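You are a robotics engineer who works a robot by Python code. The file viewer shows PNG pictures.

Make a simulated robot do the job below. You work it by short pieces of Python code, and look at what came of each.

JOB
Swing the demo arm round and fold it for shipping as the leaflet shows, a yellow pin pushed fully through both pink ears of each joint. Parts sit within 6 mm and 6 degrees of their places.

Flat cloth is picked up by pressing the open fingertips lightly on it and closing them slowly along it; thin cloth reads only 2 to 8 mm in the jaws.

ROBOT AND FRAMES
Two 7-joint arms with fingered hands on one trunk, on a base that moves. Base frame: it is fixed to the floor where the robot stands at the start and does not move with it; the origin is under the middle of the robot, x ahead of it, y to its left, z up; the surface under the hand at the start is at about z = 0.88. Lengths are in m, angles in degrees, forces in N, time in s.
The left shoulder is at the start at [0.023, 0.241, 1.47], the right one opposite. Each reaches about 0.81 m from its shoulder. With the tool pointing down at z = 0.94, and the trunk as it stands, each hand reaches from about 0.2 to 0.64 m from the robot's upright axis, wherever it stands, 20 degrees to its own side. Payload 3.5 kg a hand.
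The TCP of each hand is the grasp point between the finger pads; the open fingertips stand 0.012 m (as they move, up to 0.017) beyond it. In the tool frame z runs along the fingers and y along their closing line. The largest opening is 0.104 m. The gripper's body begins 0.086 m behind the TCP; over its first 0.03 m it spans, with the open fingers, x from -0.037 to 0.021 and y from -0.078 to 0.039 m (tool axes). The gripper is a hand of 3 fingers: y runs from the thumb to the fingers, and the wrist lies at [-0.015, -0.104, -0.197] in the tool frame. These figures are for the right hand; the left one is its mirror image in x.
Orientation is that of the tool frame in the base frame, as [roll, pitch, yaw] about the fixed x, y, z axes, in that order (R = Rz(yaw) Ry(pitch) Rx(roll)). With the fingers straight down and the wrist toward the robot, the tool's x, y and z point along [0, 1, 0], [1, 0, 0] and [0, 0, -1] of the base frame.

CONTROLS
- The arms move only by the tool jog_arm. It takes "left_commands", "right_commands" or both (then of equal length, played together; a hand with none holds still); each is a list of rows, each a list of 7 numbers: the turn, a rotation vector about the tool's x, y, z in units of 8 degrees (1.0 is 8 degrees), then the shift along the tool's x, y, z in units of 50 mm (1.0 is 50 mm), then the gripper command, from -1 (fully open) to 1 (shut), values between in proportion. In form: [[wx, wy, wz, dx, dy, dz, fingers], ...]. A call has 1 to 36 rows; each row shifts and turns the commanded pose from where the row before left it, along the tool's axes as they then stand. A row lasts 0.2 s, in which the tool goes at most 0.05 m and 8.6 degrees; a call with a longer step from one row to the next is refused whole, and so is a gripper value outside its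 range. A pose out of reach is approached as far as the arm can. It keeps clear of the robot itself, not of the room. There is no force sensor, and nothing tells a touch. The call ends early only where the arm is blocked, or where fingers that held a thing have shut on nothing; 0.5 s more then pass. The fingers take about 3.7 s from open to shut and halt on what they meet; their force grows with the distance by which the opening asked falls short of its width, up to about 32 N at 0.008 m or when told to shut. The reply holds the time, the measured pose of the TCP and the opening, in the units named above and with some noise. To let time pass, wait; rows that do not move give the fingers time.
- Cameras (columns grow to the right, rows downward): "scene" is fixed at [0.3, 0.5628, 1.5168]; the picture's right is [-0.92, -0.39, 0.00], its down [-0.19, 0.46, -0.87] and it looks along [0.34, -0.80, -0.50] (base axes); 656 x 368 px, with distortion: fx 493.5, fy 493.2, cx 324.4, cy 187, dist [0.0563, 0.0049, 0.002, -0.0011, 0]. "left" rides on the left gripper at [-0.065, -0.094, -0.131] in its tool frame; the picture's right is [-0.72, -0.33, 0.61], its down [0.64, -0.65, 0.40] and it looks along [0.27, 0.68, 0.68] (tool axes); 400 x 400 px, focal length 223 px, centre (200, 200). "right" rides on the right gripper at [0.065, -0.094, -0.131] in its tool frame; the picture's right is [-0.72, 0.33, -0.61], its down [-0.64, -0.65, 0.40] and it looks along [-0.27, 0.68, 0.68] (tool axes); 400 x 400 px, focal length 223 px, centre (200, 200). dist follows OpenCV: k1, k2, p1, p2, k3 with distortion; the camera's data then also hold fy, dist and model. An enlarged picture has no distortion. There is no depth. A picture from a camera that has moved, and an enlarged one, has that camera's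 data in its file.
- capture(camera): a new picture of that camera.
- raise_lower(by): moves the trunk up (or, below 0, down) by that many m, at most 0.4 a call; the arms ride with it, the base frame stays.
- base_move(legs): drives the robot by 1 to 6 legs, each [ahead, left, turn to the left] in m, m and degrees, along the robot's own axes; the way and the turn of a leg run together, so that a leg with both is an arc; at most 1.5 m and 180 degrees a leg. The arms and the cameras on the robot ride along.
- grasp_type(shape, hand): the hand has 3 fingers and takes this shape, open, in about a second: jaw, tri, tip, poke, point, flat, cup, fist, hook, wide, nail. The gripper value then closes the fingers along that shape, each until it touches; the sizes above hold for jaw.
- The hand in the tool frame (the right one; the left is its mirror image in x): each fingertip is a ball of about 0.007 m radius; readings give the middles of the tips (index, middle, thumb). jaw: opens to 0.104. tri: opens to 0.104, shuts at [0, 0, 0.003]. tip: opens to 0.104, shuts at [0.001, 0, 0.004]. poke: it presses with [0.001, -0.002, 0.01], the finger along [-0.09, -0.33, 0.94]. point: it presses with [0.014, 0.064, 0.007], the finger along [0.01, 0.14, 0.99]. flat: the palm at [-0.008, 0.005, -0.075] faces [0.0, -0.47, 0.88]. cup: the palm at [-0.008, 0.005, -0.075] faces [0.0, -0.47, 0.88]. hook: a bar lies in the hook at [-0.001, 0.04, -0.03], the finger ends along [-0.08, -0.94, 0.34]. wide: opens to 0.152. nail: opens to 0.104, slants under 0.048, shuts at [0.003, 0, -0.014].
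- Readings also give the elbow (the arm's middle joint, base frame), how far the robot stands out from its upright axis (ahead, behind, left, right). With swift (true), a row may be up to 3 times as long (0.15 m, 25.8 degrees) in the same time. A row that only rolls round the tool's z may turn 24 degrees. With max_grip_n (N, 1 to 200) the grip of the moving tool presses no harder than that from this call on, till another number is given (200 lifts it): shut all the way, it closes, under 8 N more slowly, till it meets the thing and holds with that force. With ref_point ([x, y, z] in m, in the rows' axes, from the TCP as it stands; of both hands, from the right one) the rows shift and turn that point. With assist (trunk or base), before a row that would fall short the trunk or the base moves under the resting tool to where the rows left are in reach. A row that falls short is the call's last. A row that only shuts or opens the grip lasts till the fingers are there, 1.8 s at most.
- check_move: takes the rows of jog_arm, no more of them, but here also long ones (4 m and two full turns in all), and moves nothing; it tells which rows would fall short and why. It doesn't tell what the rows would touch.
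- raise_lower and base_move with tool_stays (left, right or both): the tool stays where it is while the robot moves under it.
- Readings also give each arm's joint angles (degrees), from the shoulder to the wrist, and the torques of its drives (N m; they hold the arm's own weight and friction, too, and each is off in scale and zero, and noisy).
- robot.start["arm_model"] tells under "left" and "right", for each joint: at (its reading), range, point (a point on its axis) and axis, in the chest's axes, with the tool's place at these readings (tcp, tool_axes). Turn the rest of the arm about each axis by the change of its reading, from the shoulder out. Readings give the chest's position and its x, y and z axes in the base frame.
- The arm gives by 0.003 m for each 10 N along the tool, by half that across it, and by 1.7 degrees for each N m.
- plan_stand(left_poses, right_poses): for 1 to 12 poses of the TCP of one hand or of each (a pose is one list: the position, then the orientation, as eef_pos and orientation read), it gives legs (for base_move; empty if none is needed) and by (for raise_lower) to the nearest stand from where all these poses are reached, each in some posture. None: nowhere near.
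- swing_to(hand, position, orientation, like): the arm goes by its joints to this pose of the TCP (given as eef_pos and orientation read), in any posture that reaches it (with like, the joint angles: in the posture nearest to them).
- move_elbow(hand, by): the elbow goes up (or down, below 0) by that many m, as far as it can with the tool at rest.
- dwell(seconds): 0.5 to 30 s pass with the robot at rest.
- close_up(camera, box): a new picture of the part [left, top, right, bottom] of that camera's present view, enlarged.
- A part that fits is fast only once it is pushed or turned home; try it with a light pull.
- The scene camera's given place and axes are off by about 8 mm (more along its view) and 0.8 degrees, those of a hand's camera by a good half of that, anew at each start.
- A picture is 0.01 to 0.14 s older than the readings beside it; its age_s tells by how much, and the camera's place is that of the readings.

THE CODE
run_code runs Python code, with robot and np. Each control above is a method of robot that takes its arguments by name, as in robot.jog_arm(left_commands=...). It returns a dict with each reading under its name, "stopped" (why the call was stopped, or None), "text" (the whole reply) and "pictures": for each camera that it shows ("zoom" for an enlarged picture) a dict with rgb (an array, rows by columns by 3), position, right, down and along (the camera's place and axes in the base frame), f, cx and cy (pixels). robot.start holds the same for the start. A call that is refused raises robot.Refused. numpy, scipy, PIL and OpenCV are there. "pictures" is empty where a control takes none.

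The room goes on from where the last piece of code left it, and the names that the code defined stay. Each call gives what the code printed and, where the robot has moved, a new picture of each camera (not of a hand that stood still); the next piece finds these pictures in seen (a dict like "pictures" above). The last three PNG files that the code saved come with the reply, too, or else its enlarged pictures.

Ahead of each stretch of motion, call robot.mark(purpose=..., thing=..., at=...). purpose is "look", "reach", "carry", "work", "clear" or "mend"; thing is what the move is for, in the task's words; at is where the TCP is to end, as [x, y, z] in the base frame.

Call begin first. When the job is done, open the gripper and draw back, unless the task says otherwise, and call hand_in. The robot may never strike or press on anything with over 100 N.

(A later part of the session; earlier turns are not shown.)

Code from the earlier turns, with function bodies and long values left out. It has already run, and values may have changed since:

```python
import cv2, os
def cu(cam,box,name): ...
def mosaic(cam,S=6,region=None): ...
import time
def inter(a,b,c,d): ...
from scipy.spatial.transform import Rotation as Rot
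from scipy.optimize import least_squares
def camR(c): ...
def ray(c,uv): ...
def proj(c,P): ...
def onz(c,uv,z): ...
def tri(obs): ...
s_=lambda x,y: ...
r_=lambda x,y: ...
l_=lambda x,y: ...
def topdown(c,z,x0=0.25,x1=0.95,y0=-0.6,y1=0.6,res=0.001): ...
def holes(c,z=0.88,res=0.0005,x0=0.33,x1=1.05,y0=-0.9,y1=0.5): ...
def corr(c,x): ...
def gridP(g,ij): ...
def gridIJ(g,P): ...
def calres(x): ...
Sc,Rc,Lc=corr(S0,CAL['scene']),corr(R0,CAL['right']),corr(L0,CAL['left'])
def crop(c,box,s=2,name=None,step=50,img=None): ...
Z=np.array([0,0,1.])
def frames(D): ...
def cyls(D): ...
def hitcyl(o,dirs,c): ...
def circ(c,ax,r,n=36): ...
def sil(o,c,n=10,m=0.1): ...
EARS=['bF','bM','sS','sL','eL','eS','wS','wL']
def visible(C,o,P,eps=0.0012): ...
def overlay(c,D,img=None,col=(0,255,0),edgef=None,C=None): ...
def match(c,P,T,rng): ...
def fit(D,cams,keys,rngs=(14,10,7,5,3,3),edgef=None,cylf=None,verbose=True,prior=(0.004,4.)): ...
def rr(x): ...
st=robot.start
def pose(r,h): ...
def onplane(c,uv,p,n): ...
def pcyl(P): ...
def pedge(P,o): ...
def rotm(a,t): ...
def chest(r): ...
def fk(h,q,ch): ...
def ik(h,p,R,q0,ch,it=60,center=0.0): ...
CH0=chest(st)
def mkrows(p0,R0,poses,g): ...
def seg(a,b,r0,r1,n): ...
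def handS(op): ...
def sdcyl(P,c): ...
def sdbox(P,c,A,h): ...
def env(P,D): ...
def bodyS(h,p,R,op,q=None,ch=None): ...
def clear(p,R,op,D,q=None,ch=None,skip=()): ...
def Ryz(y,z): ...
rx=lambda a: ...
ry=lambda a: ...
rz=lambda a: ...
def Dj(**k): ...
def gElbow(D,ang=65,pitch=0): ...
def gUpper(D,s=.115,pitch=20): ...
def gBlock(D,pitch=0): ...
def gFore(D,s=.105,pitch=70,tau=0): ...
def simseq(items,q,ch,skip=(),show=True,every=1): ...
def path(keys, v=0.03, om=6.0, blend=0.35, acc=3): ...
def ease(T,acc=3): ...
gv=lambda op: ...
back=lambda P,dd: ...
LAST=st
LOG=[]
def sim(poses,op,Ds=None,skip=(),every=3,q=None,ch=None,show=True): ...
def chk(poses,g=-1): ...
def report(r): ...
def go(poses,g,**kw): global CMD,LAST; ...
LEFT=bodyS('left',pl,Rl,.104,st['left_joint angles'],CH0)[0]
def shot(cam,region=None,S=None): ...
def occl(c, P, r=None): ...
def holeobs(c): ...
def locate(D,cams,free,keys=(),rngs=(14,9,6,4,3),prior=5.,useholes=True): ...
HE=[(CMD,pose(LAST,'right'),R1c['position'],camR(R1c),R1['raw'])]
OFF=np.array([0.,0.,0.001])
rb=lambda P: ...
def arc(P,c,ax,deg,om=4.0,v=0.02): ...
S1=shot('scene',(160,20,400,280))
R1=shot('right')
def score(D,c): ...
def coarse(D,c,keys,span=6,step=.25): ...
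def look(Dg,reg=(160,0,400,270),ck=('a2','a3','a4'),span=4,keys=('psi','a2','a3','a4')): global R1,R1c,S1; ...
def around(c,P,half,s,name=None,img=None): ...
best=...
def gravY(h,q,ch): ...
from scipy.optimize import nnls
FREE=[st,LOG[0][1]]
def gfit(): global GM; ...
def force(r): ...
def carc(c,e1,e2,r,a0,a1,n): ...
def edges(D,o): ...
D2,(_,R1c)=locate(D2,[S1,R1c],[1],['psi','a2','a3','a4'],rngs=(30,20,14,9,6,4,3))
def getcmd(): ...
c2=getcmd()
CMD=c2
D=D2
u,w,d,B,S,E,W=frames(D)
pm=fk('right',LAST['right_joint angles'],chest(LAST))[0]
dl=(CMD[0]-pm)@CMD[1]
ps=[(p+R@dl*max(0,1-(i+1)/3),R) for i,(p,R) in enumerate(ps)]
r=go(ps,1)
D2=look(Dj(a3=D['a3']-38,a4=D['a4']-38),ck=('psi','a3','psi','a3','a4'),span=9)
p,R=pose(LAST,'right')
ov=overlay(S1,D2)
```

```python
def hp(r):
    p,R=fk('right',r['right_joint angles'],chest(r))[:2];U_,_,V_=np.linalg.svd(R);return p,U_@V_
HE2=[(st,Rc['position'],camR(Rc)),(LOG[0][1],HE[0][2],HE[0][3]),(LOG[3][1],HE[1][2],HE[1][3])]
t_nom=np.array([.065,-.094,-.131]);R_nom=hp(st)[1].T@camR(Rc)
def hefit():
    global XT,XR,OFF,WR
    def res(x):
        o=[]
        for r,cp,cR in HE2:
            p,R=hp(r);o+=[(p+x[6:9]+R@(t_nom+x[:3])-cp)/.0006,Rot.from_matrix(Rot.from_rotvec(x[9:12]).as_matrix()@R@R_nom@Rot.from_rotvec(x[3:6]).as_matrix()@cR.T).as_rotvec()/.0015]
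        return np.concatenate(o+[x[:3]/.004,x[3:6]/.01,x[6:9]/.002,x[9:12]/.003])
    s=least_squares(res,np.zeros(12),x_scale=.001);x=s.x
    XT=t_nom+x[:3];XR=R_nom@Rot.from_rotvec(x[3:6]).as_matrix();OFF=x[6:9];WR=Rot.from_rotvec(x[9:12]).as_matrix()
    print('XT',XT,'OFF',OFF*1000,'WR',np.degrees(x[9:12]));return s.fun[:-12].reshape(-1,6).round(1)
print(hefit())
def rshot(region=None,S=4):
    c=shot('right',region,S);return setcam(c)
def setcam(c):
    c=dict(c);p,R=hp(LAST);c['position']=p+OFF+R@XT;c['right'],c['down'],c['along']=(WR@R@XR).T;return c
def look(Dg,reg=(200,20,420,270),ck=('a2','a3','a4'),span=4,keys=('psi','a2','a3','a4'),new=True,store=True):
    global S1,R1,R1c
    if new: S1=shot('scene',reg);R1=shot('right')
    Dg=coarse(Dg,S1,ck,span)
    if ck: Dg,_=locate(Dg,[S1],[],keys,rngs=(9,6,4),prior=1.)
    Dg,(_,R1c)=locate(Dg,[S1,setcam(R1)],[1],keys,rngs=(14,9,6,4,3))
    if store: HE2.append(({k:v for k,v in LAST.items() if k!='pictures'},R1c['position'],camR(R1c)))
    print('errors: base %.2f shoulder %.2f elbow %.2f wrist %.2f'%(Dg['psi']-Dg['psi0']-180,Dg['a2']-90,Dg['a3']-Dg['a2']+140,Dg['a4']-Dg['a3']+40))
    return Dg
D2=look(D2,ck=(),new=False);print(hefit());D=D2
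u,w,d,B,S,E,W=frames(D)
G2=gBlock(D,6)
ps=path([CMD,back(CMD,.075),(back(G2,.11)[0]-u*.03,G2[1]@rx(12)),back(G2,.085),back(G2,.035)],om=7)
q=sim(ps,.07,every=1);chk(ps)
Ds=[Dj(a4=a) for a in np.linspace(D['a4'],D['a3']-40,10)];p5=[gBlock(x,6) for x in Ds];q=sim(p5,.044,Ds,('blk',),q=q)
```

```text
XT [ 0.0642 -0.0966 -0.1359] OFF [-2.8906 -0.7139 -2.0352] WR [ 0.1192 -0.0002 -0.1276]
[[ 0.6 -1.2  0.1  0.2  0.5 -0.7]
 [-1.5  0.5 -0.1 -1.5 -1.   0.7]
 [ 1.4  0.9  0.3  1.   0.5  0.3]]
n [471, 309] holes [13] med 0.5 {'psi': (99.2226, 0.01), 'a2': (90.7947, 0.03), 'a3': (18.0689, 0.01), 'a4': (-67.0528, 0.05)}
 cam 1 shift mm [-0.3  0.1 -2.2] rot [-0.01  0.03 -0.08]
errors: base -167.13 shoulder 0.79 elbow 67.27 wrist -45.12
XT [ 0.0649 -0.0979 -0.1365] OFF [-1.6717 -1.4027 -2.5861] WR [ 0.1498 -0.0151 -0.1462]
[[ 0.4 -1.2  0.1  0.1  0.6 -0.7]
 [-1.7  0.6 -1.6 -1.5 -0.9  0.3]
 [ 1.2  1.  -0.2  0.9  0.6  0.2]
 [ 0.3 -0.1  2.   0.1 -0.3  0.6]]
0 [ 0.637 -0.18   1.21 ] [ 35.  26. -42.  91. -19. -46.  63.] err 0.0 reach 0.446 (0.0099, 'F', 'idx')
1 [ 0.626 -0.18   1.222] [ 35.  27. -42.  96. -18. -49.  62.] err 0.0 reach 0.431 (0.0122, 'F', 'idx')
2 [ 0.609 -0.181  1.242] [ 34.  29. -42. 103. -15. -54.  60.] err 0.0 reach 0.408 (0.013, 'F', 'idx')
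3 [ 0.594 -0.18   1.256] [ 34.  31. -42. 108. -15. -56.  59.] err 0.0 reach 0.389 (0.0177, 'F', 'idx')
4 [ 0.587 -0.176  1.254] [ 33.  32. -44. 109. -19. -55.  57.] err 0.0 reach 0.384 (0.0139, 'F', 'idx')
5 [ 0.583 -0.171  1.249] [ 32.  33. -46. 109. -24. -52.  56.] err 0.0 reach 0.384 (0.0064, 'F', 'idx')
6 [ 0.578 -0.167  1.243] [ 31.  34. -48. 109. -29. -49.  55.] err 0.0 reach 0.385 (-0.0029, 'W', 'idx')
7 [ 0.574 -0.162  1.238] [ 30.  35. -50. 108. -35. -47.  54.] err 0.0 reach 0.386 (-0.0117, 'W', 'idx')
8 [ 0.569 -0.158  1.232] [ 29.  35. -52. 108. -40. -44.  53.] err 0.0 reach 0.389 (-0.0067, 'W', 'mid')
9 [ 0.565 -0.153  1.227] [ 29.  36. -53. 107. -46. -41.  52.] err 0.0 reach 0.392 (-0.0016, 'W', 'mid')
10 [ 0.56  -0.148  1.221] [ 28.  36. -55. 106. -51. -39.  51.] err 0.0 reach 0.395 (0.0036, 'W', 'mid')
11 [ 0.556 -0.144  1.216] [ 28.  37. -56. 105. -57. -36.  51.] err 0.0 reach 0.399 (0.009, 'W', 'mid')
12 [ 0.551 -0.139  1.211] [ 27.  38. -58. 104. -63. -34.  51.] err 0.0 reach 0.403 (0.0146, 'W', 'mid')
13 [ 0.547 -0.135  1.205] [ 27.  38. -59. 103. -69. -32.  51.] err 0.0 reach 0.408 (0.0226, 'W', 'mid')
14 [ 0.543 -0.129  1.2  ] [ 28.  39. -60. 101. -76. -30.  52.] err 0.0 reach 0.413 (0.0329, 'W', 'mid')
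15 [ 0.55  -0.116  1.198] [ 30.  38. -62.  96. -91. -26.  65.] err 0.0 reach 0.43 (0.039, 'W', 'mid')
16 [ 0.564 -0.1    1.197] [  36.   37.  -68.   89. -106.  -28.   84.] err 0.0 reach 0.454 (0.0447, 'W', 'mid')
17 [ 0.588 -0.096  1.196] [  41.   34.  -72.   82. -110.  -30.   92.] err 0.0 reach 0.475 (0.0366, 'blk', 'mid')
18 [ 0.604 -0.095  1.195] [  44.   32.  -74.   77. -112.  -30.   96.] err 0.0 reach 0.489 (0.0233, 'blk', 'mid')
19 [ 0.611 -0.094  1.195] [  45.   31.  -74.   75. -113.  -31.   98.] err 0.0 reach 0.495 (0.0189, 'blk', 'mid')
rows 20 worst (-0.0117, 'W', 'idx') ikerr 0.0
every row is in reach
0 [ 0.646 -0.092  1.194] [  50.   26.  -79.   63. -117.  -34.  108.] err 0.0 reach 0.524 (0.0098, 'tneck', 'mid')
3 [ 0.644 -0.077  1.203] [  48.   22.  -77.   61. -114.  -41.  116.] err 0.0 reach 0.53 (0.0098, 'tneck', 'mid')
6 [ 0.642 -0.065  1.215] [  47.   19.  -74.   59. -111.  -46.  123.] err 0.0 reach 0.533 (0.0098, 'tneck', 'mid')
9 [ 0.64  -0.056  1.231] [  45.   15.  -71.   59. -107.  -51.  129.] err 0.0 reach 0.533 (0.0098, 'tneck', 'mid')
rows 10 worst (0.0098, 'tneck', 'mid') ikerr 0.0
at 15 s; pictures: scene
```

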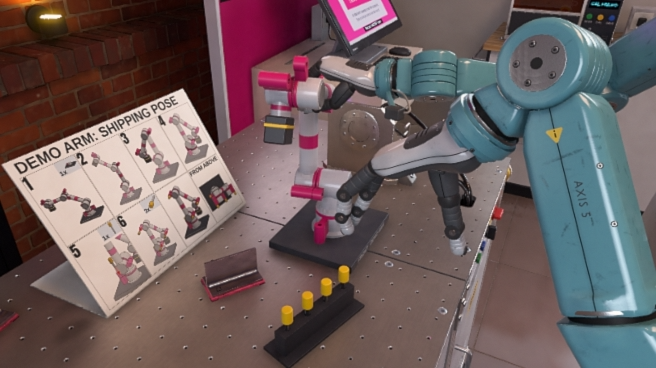

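```python
OFF=np.array([0,-.0018,-.001])
wd=lambda P:(P[0]+OFF,P[1])
f=d(D['a3']);rd=-CMD[1][:,2];rd=rd-(rd@f)*f;rd/=np.linalg.norm(rd)
c0=wd(CMD)
ps=path([c0,(c0[0]+rd*.07,c0[1]@rx(-6)),(back(G2,.125)[0]-u*.045+Z*.01,G2[1]@rx(14)),back(G2,.08),back(G2,.035)],om=7.5,blend=.45)
q=sim(ps,np.minimum(.068,.05+.005*np.arange(len(ps))),every=1)
```

```text
0 [ 0.637 -0.184  1.208] [ 35.  26. -42.  91. -20. -45.  64.] err 0.0 reach 0.447 (0.0063, 'F', 'idx')
1 [ 0.627 -0.189  1.219] [ 33.  28. -41.  96. -21. -46.  64.] err 0.0 reach 0.433 (0.0061, 'F', 'idx')
2 [ 0.61  -0.198  1.237] [ 31.  31. -40. 102. -22. -48.  65.] err 0.0 reach 0.411 (0.0082, 'F', 'idx')
3 [ 0.596 -0.201  1.247] [ 29.  33. -40. 106. -25. -48.  64.] err 0.0 reach 0.395 (0.0161, 'F', 'idx')
4 [ 0.588 -0.197  1.246] [ 27.  34. -41. 107. -29. -46.  63.] err 0.0 reach 0.39 (0.0145, 'F', 'idx')
5 [ 0.582 -0.191  1.242] [ 27.  35. -43. 108. -34. -44.  61.] err 0.0 reach 0.389 (0.0087, 'F', 'idx')
6 [ 0.575 -0.186  1.238] [ 26.  36. -45. 108. -39. -42.  59.] err 0.0 reach 0.389 (0.005, 'F', 'idx')
7 [ 0.568 -0.18   1.234] [ 25.  37. -47. 108. -44. -41.  58.] err 0.0 reach 0.389 (0.0014, 'W', 'idx')
8 [ 0.562 -0.174  1.23 ] [ 25.  37. -49. 108. -49. -39.  56.] err 0.0 reach 0.389 (0.0061, 'W', 'idx')
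9 [ 0.555 -0.168  1.225] [ 24.  38. -51. 108. -54. -37.  54.] err 0.0 reach 0.389 (0.0128, 'W', 'mid')
10 [ 0.549 -0.162  1.221] [ 24.  39. -53. 107. -59. -35.  52.] err 0.0 reach 0.39 (0.0197, 'W', 'mid')
11 [ 0.542 -0.157  1.217] [ 24.  40. -54. 107. -63. -34.  49.] err 0.0 reach 0.391 (0.0267, 'W', 'mid')
12 [ 0.536 -0.151  1.213] [ 24.  41. -56. 107. -66. -32.  47.] err 0.0 reach 0.392 (0.0338, 'W', 'mid')
13 [ 0.534 -0.141  1.209] [ 25.  41. -58. 105. -72. -29.  48.] err 0.0 reach 0.398 (0.0368, 'W', 'mid')
14 [ 0.546 -0.123  1.203] [ 27.  38. -58.  99. -88. -25.  62.] err 0.0 reach 0.421 (0.0354, 'W', 'mid')
15 [ 0.565 -0.103  1.198] [  34.   36.  -65.   90. -106.  -26.   83.] err 0.0 reach 0.452 (0.0407, 'W', 'mid')
16 [ 0.588 -0.096  1.196] [  40.   34.  -70.   82. -112.  -29.   93.] err 0.0 reach 0.476 (0.0359, 'blk', 'mid')
17 [ 0.604 -0.095  1.195] [  43.   32.  -72.   77. -114.  -30.   97.] err 0.0 reach 0.489 (0.0225, 'blk', 'mid')
18 [ 0.611 -0.094  1.195] [  44.   31.  -73.   75. -115.  -30.   99.] err 0.0 reach 0.495 (0.0181, 'blk', 'mid')
rows 19 worst (0.0014, 'W', 'idx') ikerr 0.0
at 15 s; pictures: none, as the robot has not moved
```

```python
from scipy.special import comb
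def plan(a,b,op,DD=None,margin=.018,d0=None,d1=None,v=.033,om=7.5,extra=None,init=None,N=26,endw=1.,rinit=None):
    DD=DD or D;n=5;rv=Rot.from_matrix(a[1].T@b[1]).as_rotvec()
    def basis(t): return np.stack([comb(n,k)*t**k*(1-t)**(n-k) for k in range(n+1)],1)
    t=np.linspace(0,1,N);Bz=basis(t);ops=np.interp(t,np.linspace(0,1,len(np.atleast_1d(op))),np.atleast_1d(op))
    HH=np.array([handS(o)[0] if extra is None else np.vstack([handS(o)[0],extra]) for o in ops])
    lin=np.linspace(0,1,n+1)[:,None];C0=np.hstack([a[0]+(b[0]-a[0])*lin,rv*lin])
    def ev(x,Bz):
        C=C0.copy();C[1:-1]+=x.reshape(-1,6)*[1,1,1,5,5,5];Q=Bz@C;return Q[:,:3],a[1]@Rot.from_rotvec(Q[:,3:]).as_matrix(),Q,C
    def dist(P,R):
        X_=np.einsum('nij,nkj->nki',R,HH[...,:3])+P[:,None];X_=X_.reshape(-1,3);dd=np.min(list(env(X_,DD).values()),0)
        if LEFT is not None: L=LEFT[::2];dd=np.minimum(dd,(np.linalg.norm(X_[:,None]-L[None,:,:3],axis=2)-L[None,:,3]).min(1)-.02)
        return dd.reshape(N,-1)-HH[...,3]
    P,R,_,_=ev(np.zeros(24),Bz);dd=dist(P,R);m0,m1=dd[0].min(),dd[-1].min()
    mg=np.minimum(margin,np.minimum(m0-.001+np.clip(t-.1,0,1)*.06,m1-.001+np.clip(.9-t,0,1)*.06))
    def res(x):
        P,R,Q,C=ev(x,Bz);Q=Q*[1,1,1,.2,.2,.2];o=[np.diff(Q,axis=0).ravel()*10,np.diff(Q,2,axis=0).ravel()*15,np.sqrt((np.clip(mg[:,None]-dist(P,R),0,None)**2).sum(1)+1e-12)*60]
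        if d0 is not None: e=C[1,:3]-C[0,:3];o+=[np.cross(e,d0)*20*endw,[min(0,e@d0-.02)*20*endw]]
        if d1 is not None: e=C[-1,:3]-C[-2,:3];o+=[np.cross(e,d1)*20*endw,[min(0,e@d1-.02)*20*endw]]
        return np.concatenate(o)
    x0=np.zeros((4,6))
    if init is not None: x0[:,:3]=init
    if rinit is not None: x0[:,3:]=rinit
    s=least_squares(res,x0.ravel(),x_scale=.02,max_nfev=25,diff_step=None)
    tt=np.linspace(0,1,400);P,R,Q,_=ev(s.x,basis(tt));dr=np.degrees(Rot.from_matrix(np.einsum('nji,njk->nik',R[:-1],R[1:])).magnitude())
    cum=np.r_[0,np.cumsum(((np.linalg.norm(np.diff(P,axis=0),axis=1)/v)**4+(dr/om)**4)**.25)]
    P,R,_,_=ev(s.x,basis(np.interp(ease(cum[-1])*cum[-1],cum,tt)));return list(zip(P,R))
t0=time.time()
ps=plan(c0,back(G2,.035),[.052,.068,.068,.068,.068],d0=rd,d1=G2[1][:,2],init=[-.09,-.01,.03]);print(time.time()-t0)
q=sim(ps,np.minimum(.068,.05+.005*np.arange(len(ps))),every=1);chk([rb(P) for P in ps])
```

```text
2.865861654281616
0 [ 0.638 -0.183  1.208] [ 35.  26. -42.  91. -21. -44.  64.] err 0.0 reach 0.448 (0.0058, 'F', 'idx')
1 [ 0.628 -0.186  1.218] [ 33.  28. -42.  95. -23. -44.  64.] err 0.0 reach 0.435 (0.0048, 'F', 'idx')
2 [ 0.612 -0.186  1.235] [ 31.  31. -42. 100. -27. -43.  63.] err 0.0 reach 0.416 (0.0051, 'F', 'idx')
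3 [ 0.595 -0.18   1.252] [ 29.  33. -43. 105. -32. -42.  63.] err 0.0 reach 0.398 (0.0137, 'F', 'idx')
4 [ 0.581 -0.171  1.265] [ 27.  35. -43. 109. -36. -40.  62.] err 0.0 reach 0.385 (0.0173, 'W', 'idx')
5 [ 0.57  -0.158  1.273] [ 27.  35. -45. 111. -42. -38.  60.] err 0.0 reach 0.378 (0.0171, 'W', 'idx')
6 [ 0.563 -0.143  1.274] [ 26.  35. -46. 110. -48. -35.  59.] err 0.0 reach 0.379 (0.0194, 'W', 'idx')
7 [ 0.561 -0.129  1.269] [ 26.  34. -47. 108. -55. -32.  59.] err 0.0 reach 0.387 (0.0211, 'W', 'idx')
8 [ 0.564 -0.116  1.257] [ 25.  32. -48. 105. -64. -27.  61.] err 0.0 reach 0.401 (0.0186, 'W', 'mid')
9 [ 0.569 -0.106  1.242] [ 25.  30. -48.  99. -77. -22.  67.] err 0.0 reach 0.419 (0.018, 'W', 'mid')
10 [ 0.578 -0.099  1.225] [ 27.  29. -50.  93. -94. -20.  79.] err 0.0 reach 0.441 (0.0228, 'W', 'mid')
11 [ 0.588 -0.096  1.209] [  32.   30.  -57.   86. -107.  -23.   90.] err 0.0 reach 0.462 (0.0305, 'W', 'mid')
12 [ 0.599 -0.095  1.199] [  37.   31.  -63.   80. -115.  -26.   97.] err 0.0 reach 0.481 (0.0253, 'blk', 'mid')
13 [ 0.607 -0.095  1.196] [  40.   30.  -67.   77. -118.  -28.  100.] err 0.0 reach 0.491 (0.02, 'blk', 'mid')
14 [ 0.611 -0.094  1.195] [  42.   30.  -69.   75. -120.  -28.  101.] err 0.0 reach 0.495 (0.0181, 'blk', 'mid')
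rows 15 worst (0.0048, 'F', 'idx') ikerr 0.0
every row is in reach
at 15 s; pictures: scene
```

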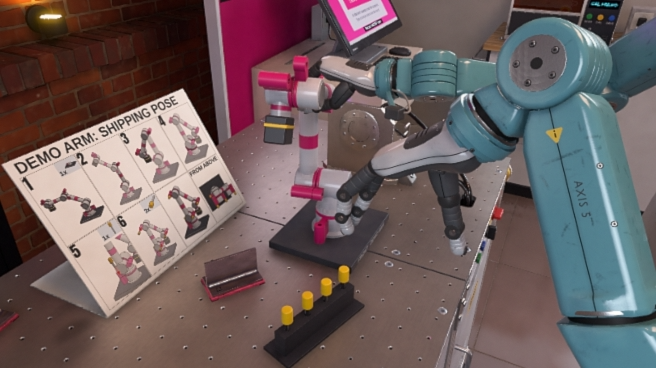

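```python
robot.mark(purpose='clear',thing='demo arm forearm',at=rb(ps[3])[0].tolist())
r=go([CMD],gv(.068))
if r['right_gripper_width']<.05: r=go([CMD],gv(.068))
robot.mark(purpose='reach',thing='demo arm tool head (wrist)',at=rb(G2)[0].tolist())
r=go([rb(P) for P in ps],gv(.068));FREE.append(LOG[-1][1])
D2=look(D,ck=());print(hefit());OFF=np.array([0,-.0018,-.001])
def tipov(c,img,off=None):
    p,R=hp(LAST)
    for t in LAST['right_fingertips']:
        P=p+(OFF if off is None else off)+R@np.array(t);v=P-c['position']
        for q_ in proj(c,circ(P,v,.007,40)[0]): cv2.circle(img,(int(round(q_[0])),int(round(q_[1]))),1,(0,255,255),-1)
    return img
crop(S1,(1450,400,2150,1100),2,'a.png',100,tipov(S1,overlay(S1,D2)));crop(R1,(400,500,1300,1400),1.6,'b.png',100,tipov(R1c,overlay(R1c,D2)))
```

```text
t 16.7 stop None pos [ 0.6435 -0.1798  1.2023] dpos mm [ 1.7 -0.  -2.1] drot [ 0.13 -0.21  0.08] w 0.0653
  q [35.6, 25.0, -42.0, 89.3, -20.0, -44.1, 63.9] tau [13.12, 0.92, 4.77, 3.01, -0.46, 0.51, 0.02] chest [0.0038, -0.0008, 1.471]
  tips [[0.0066, 0.0412, 0.0043], [-0.0104, 0.0415, 0.0046], [0.0007, -0.0417, 0.0027]]
t 20.2 stop None pos [ 0.613  -0.0923  1.1962] dpos mm [1.8 0.4 0.1] drot [-0.01 -0.24  0.13] w 0.0655
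  q [42.5, 30.4, -69.9, 75.3, -118.3, -28.5, 100.3] tau [13.27, 1.65, 5.28, 1.62, -0.04, -0.94, 0.04] chest [0.003, -0.0001, 1.4693]
  tips [[0.0066, 0.0412, 0.0043], [-0.0104, 0.0415, 0.0046], [0.0007, -0.0417, 0.0027]]
n [495, 20] holes [0] med 0.5 {'psi': (99.193, 0.02), 'a2': (90.792, 0.04), 'a3': (17.0189, 0.02), 'a4': (-62.949, 0.29)}
 cam 1 shift mm [ 1.  -6.5  0.2] rot [-1.06  0.24  1.18]
errors: base -167.16 shoulder 0.79 elbow 66.23 wrist -39.97
XT [ 0.065  -0.1016 -0.1363] OFF [ 1.1612 -2.5326 -0.6507] WR [-0.3381  0.3649 -0.0467]
[[-1.  -3.   3.1 -1.  -0.6 -0.5]
 [-1.9 -1.2 -2.1 -3.3 -2.1  3.9]
 [ 1.2  2.2  0.5 -0.8 -0.5 -1.2]
 [ 0.6 -1.6  1.  -1.7 -1.6  3.7]
 [ 0.9  3.9 -2.3  7.7  3.8 -5.7]]
at 20 s; pictures: scene, right, a.png, b.png
```

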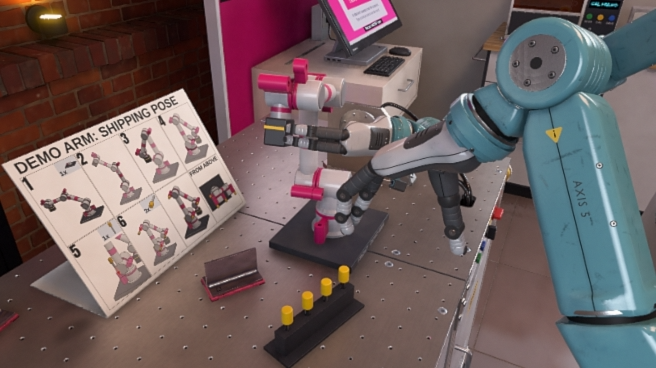

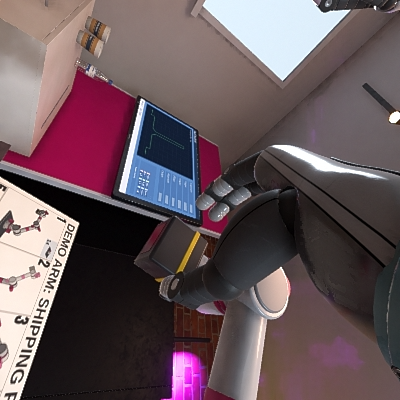

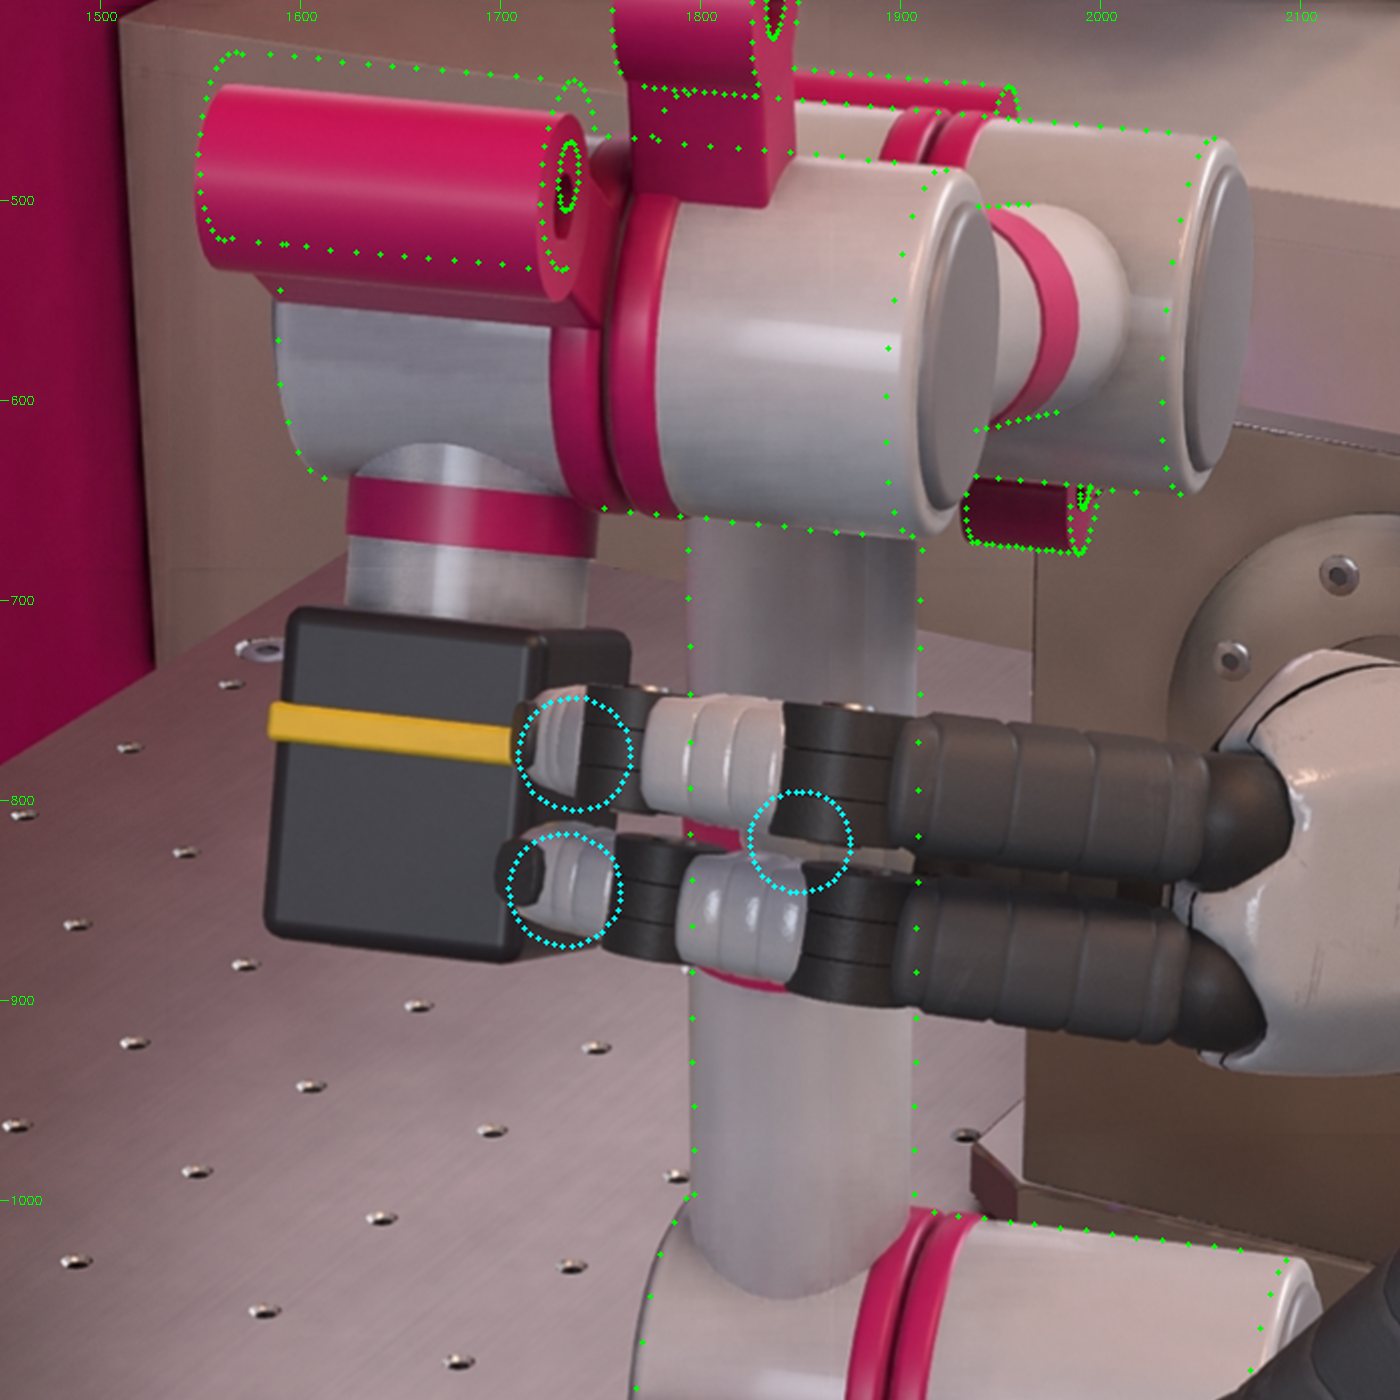

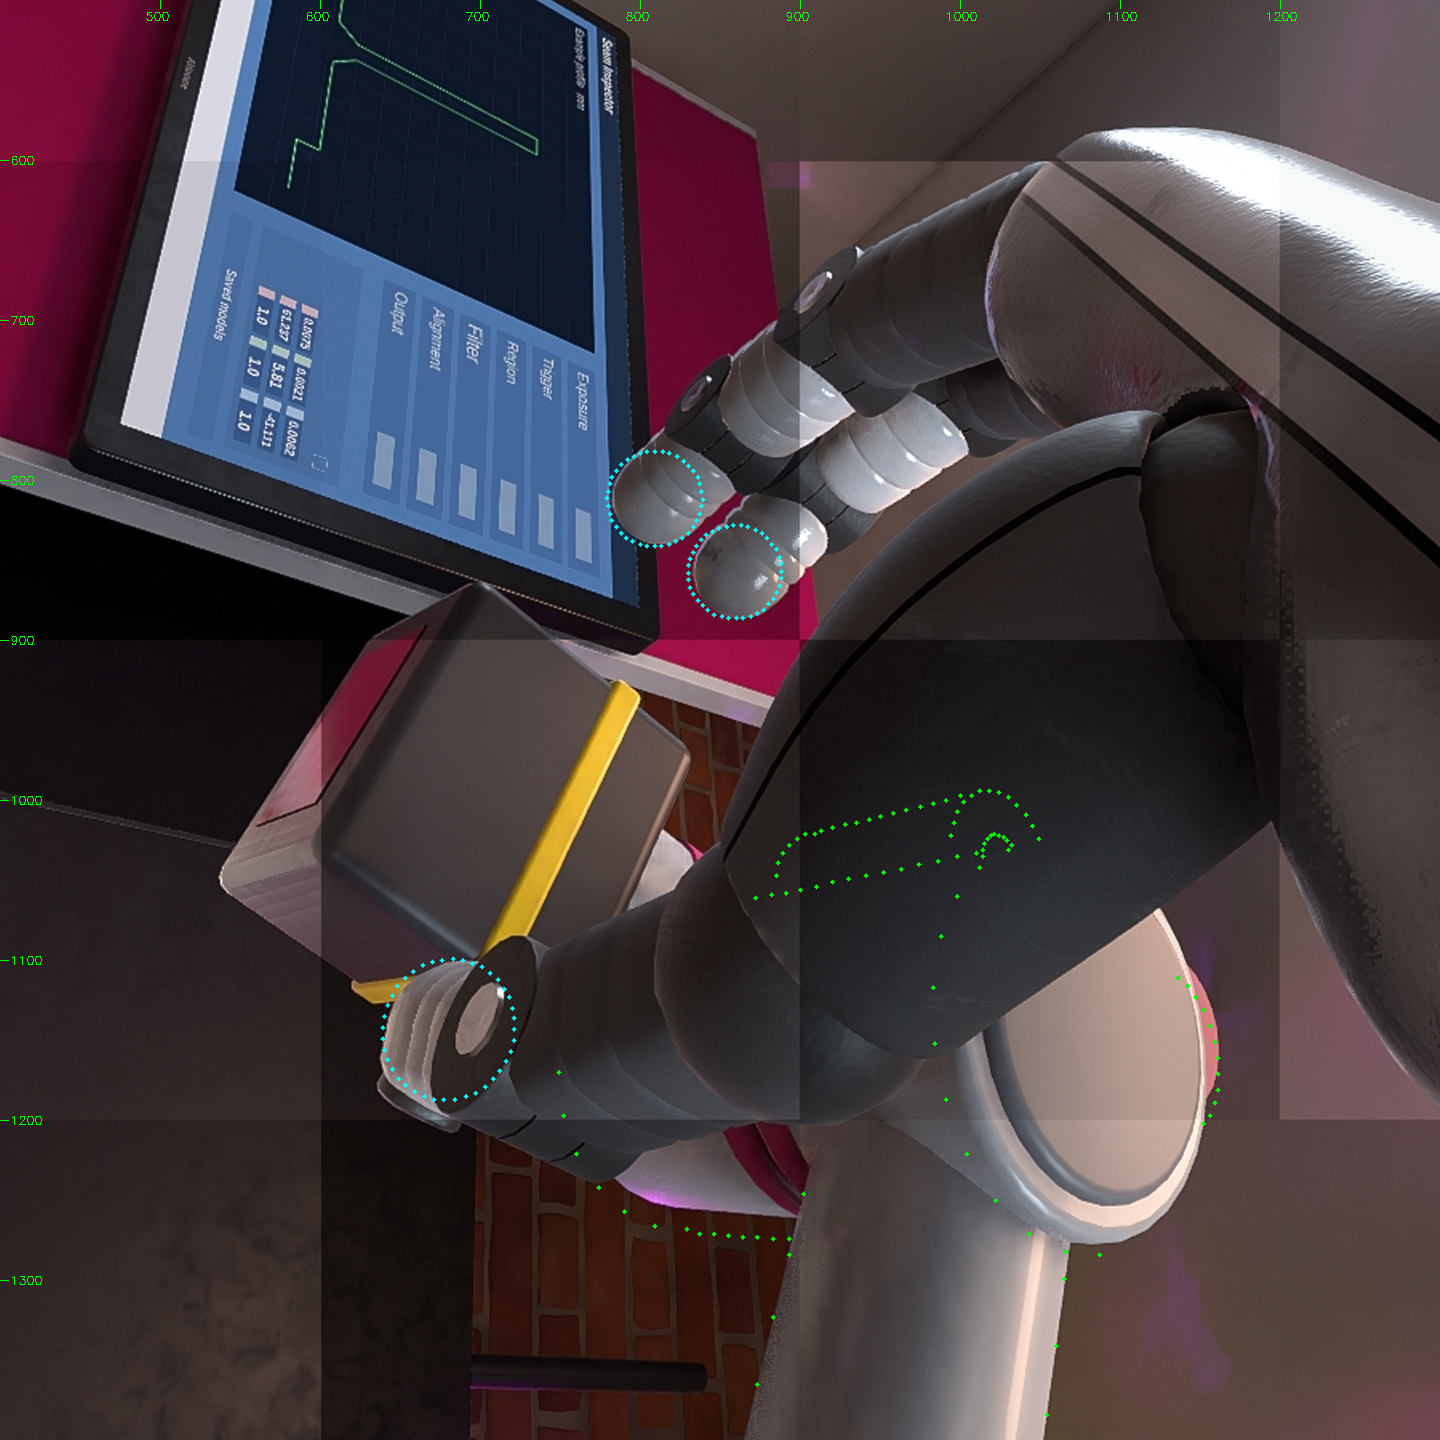

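```python
HE2.pop()
OFF0=np.array([.0008,-.0025,0])
def hefit():
    global XT,XR,OFF,WR
    def res(x):
        o=[]
        for r,cp,cR in HE2:
            p,R=hp(r);o+=[(p+x[6:9]+R@(t_nom+x[:3])-cp)/.001,Rot.from_matrix(Rot.from_rotvec(x[9:12]).as_matrix()@R@R_nom@Rot.from_rotvec(x[3:6]).as_matrix()@cR.T).as_rotvec()/.0015]
        return np.concatenate(o+[x[:3]/.004,x[3:6]/.01,(x[6:9]-OFF0)/.0005,x[9:12]/.003])
    s=least_squares(res,np.zeros(12),x_scale=.001);x=s.x
    XT=t_nom+x[:3];XR=R_nom@Rot.from_rotvec(x[3:6]).as_matrix();OFF=x[6:9];WR=Rot.from_rotvec(x[9:12]).as_matrix()
    print('XT',XT,'OFF',OFF*1000,'WR',np.degrees(x[9:12]));return s.fun[:-12].reshape(-1,6).round(1)
print(hefit())
def errs(Dg): print('errors: base %.2f shoulder %.2f elbow %.2f wrist %.2f'%(Dg['psi']-Dg['psi0']-180,Dg['a2']-90,Dg['a3']-Dg['a2']+140,Dg['a4']-Dg['a3']+40))
def slook(Dg,reg=(220,20,400,260),ck=('a3','a4'),span=6,keys=('psi','a2','a3','a4'),new=True):
    global S1
    if new:S1=shot('scene',reg)
    Dg=coarse(Dg,S1,ck,span);Dg,_=locate(Dg,[S1],[],keys,rngs=(7,5,4,3,2),prior=1.);errs(Dg);return Dg
D2['a4']=D2['a3']-85;D=slook(D2,new=False,span=2)
u,w,d,B,S,E,W=frames(D)
G2=gBlock(D,6);G2=(G2[0]-d(D['a4'])*.003,G2[1])
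ps=path([CMD,rb(G2)],v=.014)
r=go(ps+[ps[-1]],list(np.linspace(gv(.066),gv(.056),len(ps)))+[1],max_grip_n=16);print(force(r))
ps=arc(CMD,W-OFF,-w,41,om=5)
robot.mark(purpose='work',thing='demo arm wrist (turn the tool head)',at=ps[-1][0].tolist())
r=go(ps,1);print(force(r))
D2=slook(Dj(a4=D['a4']+38),span=8)
crop(S1,(1450,250,2150,950),2,'a.png',100,tipov(S1,overlay(S1,D2)))
```

```text
XT [ 0.0654 -0.1007 -0.1357] OFF [ 0.4967 -2.4246 -0.484 ] WR [ 0.1498 -0.0151 -0.1462]
[[-0.3 -1.2  1.3  0.1  0.6 -0.7]
 [-0.6 -0.3 -1.1 -1.5 -0.9  0.3]
 [ 1.3  1.6  0.8  0.9  0.6  0.2]
 [ 0.9 -0.4  0.9  0.1 -0.3  0.6]]
n [506] holes [] med 0.49 {'psi': (99.1966, 0.02), 'a2': (90.8405, 0.04), 'a3': (17.0009, 0.02), 'a4': (-67.9744, 0.09)}
errors: base -167.15 shoulder 0.84 elbow 66.16 wrist -44.98
t 23.0 stop None pos [ 0.6453 -0.0906  1.1936] dpos mm [-0.6  0.6  0.1] drot [-0.12 -0.02  0.4 ] w 0.0405
  q [49.1, 26.0, -75.4, 63.7, -121.7, -31.3, 108.8] tau [13.89, 2.23, 5.63, 0.82, 0.28, -0.87, 0.02] chest [0.003, 0.0002, 1.4693]
  tips [[0.0056, 0.0281, 0.0042], [-0.0107, 0.0277, 0.0035], [0.0008, -0.0281, 0.0026]]
(array([-0.2, -3.1,  0.7]), array([-0.19,  0.86,  0.84, -1.7 ,  0.28, -0.38,  0.02]))
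t 25.6 stop None pos [ 0.6418 -0.0587  1.2234] dpos mm [ 1.3 -0.7 -0.9] drot [-0.31 -0.14  0.15] w 0.0403
  q [44.2, 15.7, -69.3, 58.4, -111.5, -48.3, 128.0] tau [14.34, -0.05, 5.88, 2.15, 0.24, -1.24, 0.03] chest [0.0031, 0.0001, 1.4693]
  tips [[0.0057, 0.0275, 0.0042], [-0.0107, 0.0277, 0.0035], [0.0001, -0.0291, 0.0028]]
(array([ 0.3, -3.1,  2. ]), array([ 0.55,  0.23,  1.89, -1.04,  0.36, -0.82,  0.03]))
n [443] holes [] med 0.48 {'psi': (99.1587, 0.02), 'a2': (90.9304, 0.07), 'a3': (17.0002, 0.03), 'a4': (-28.447, 0.17)}
errors: base -167.19 shoulder 0.93 elbow 66.07 wrist -5.45
at 26 s; pictures: scene, right, a.png
```

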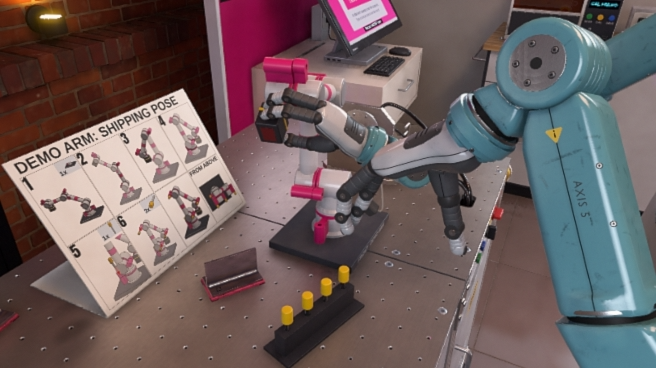

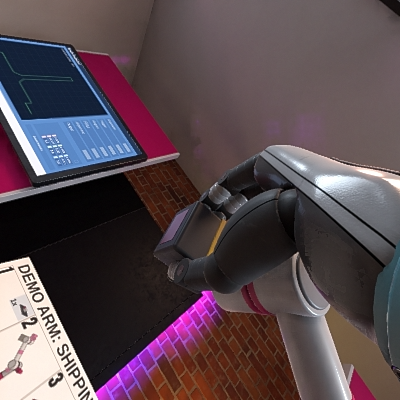

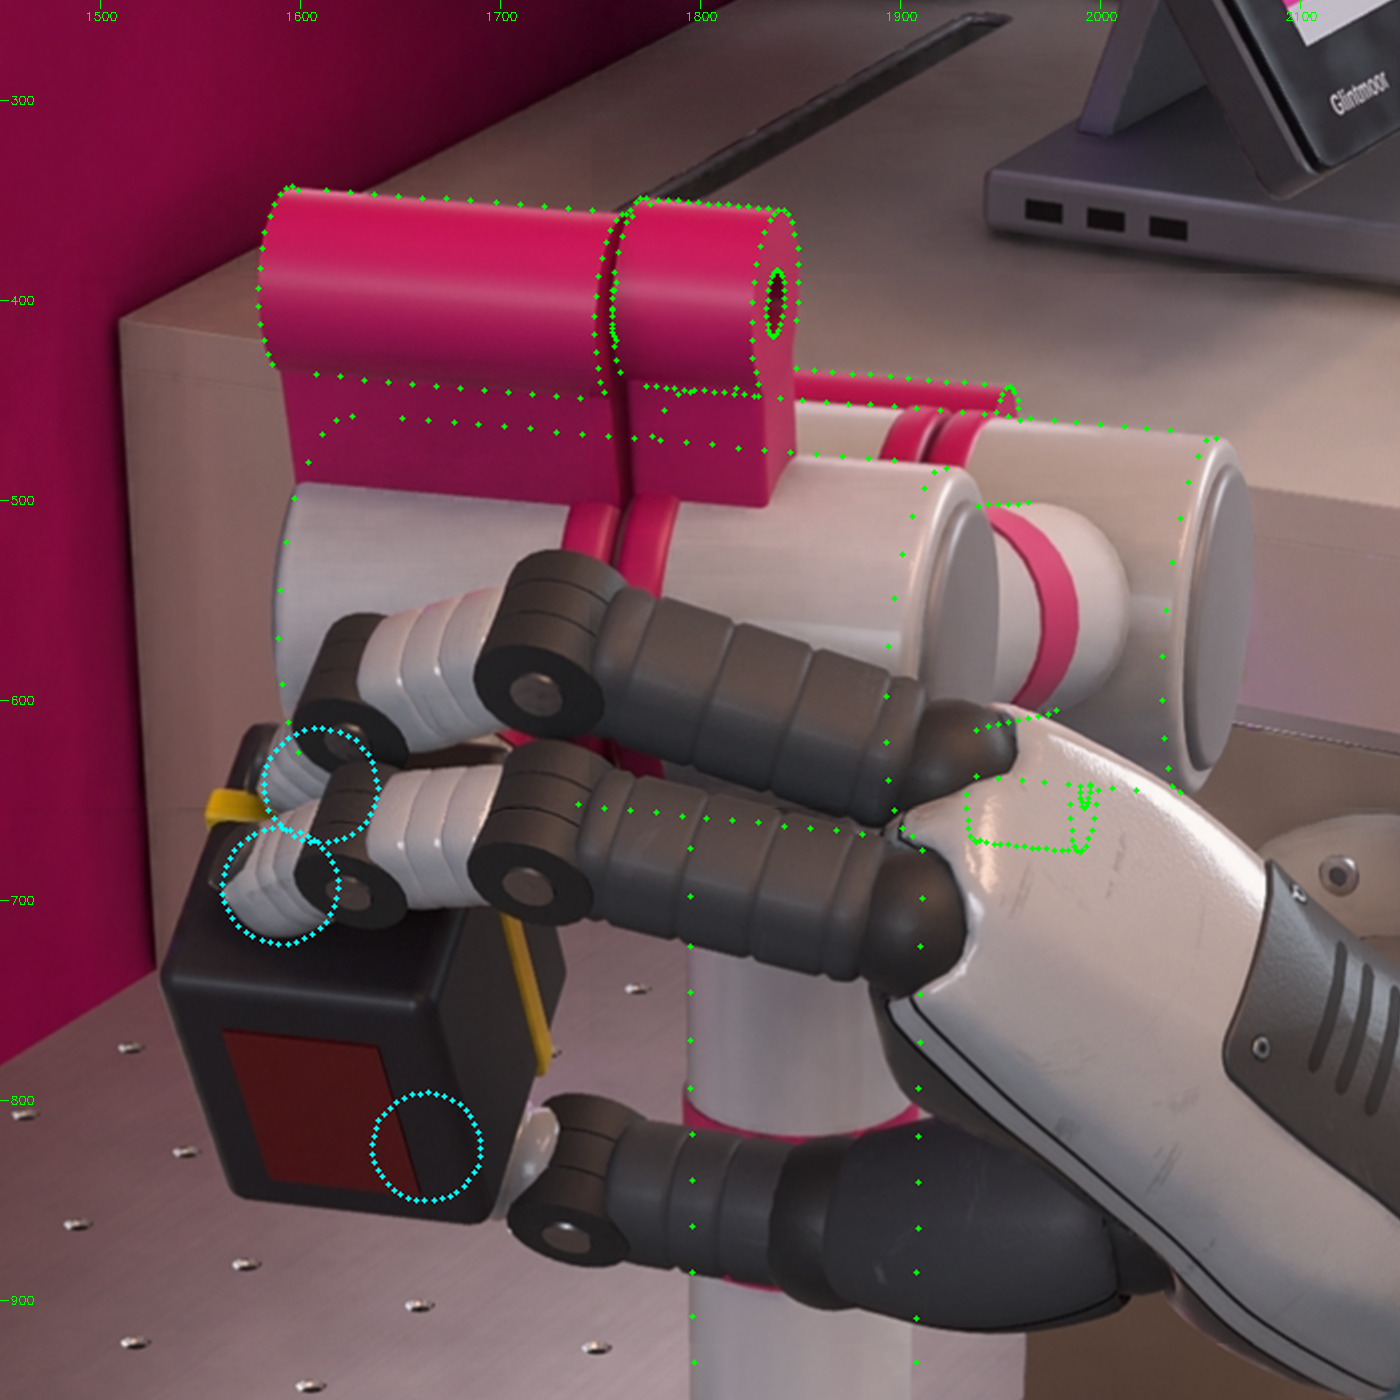

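```python
D=D2
r=go(arc(CMD,W-OFF,-w,5.3,om=3),1);print(force(r))
D2=slook(Dj(a4=D['a4']+5.3),span=1)
around(S1,cyls(D2)['wS'][1],130,5,'a.png')
crop(S1,(1450,250,2150,950),2,'b.png',100,overlay(S1,D2))
```

```text
t 26.9 stop None pos [ 0.6398 -0.0549  1.2296] dpos mm [-0.3  0.7 -0.1] drot [-0.41 -0.16  0.14] w 0.04
  q [43.6, 14.7, -68.1, 58.7, -109.9, -49.6, 129.7] tau [13.74, -0.28, 5.55, 1.78, 0.26, -1.18, 0.11] chest [0.003, 0.0003, 1.4693]
  tips [[0.0055, 0.0266, 0.0038], [-0.0107, 0.0277, 0.0035], [0.0001, -0.0291, 0.0028]]
(array([-0.3, -3.5,  1.2]), array([ 0.01,  0.2 ,  1.63, -1.52,  0.4 , -0.78,  0.11]))
n [421] holes [] med 0.48 {'psi': (99.1329, 0.02), 'a2': (90.9649, 0.07), 'a3': (17.0173, 0.02), 'a4': (-23.1228, 0.2)}
errors: base -167.22 shoulder 0.96 elbow 66.05 wrist -0.14
at 27 s; pictures: scene, right, a.png, b.png
```

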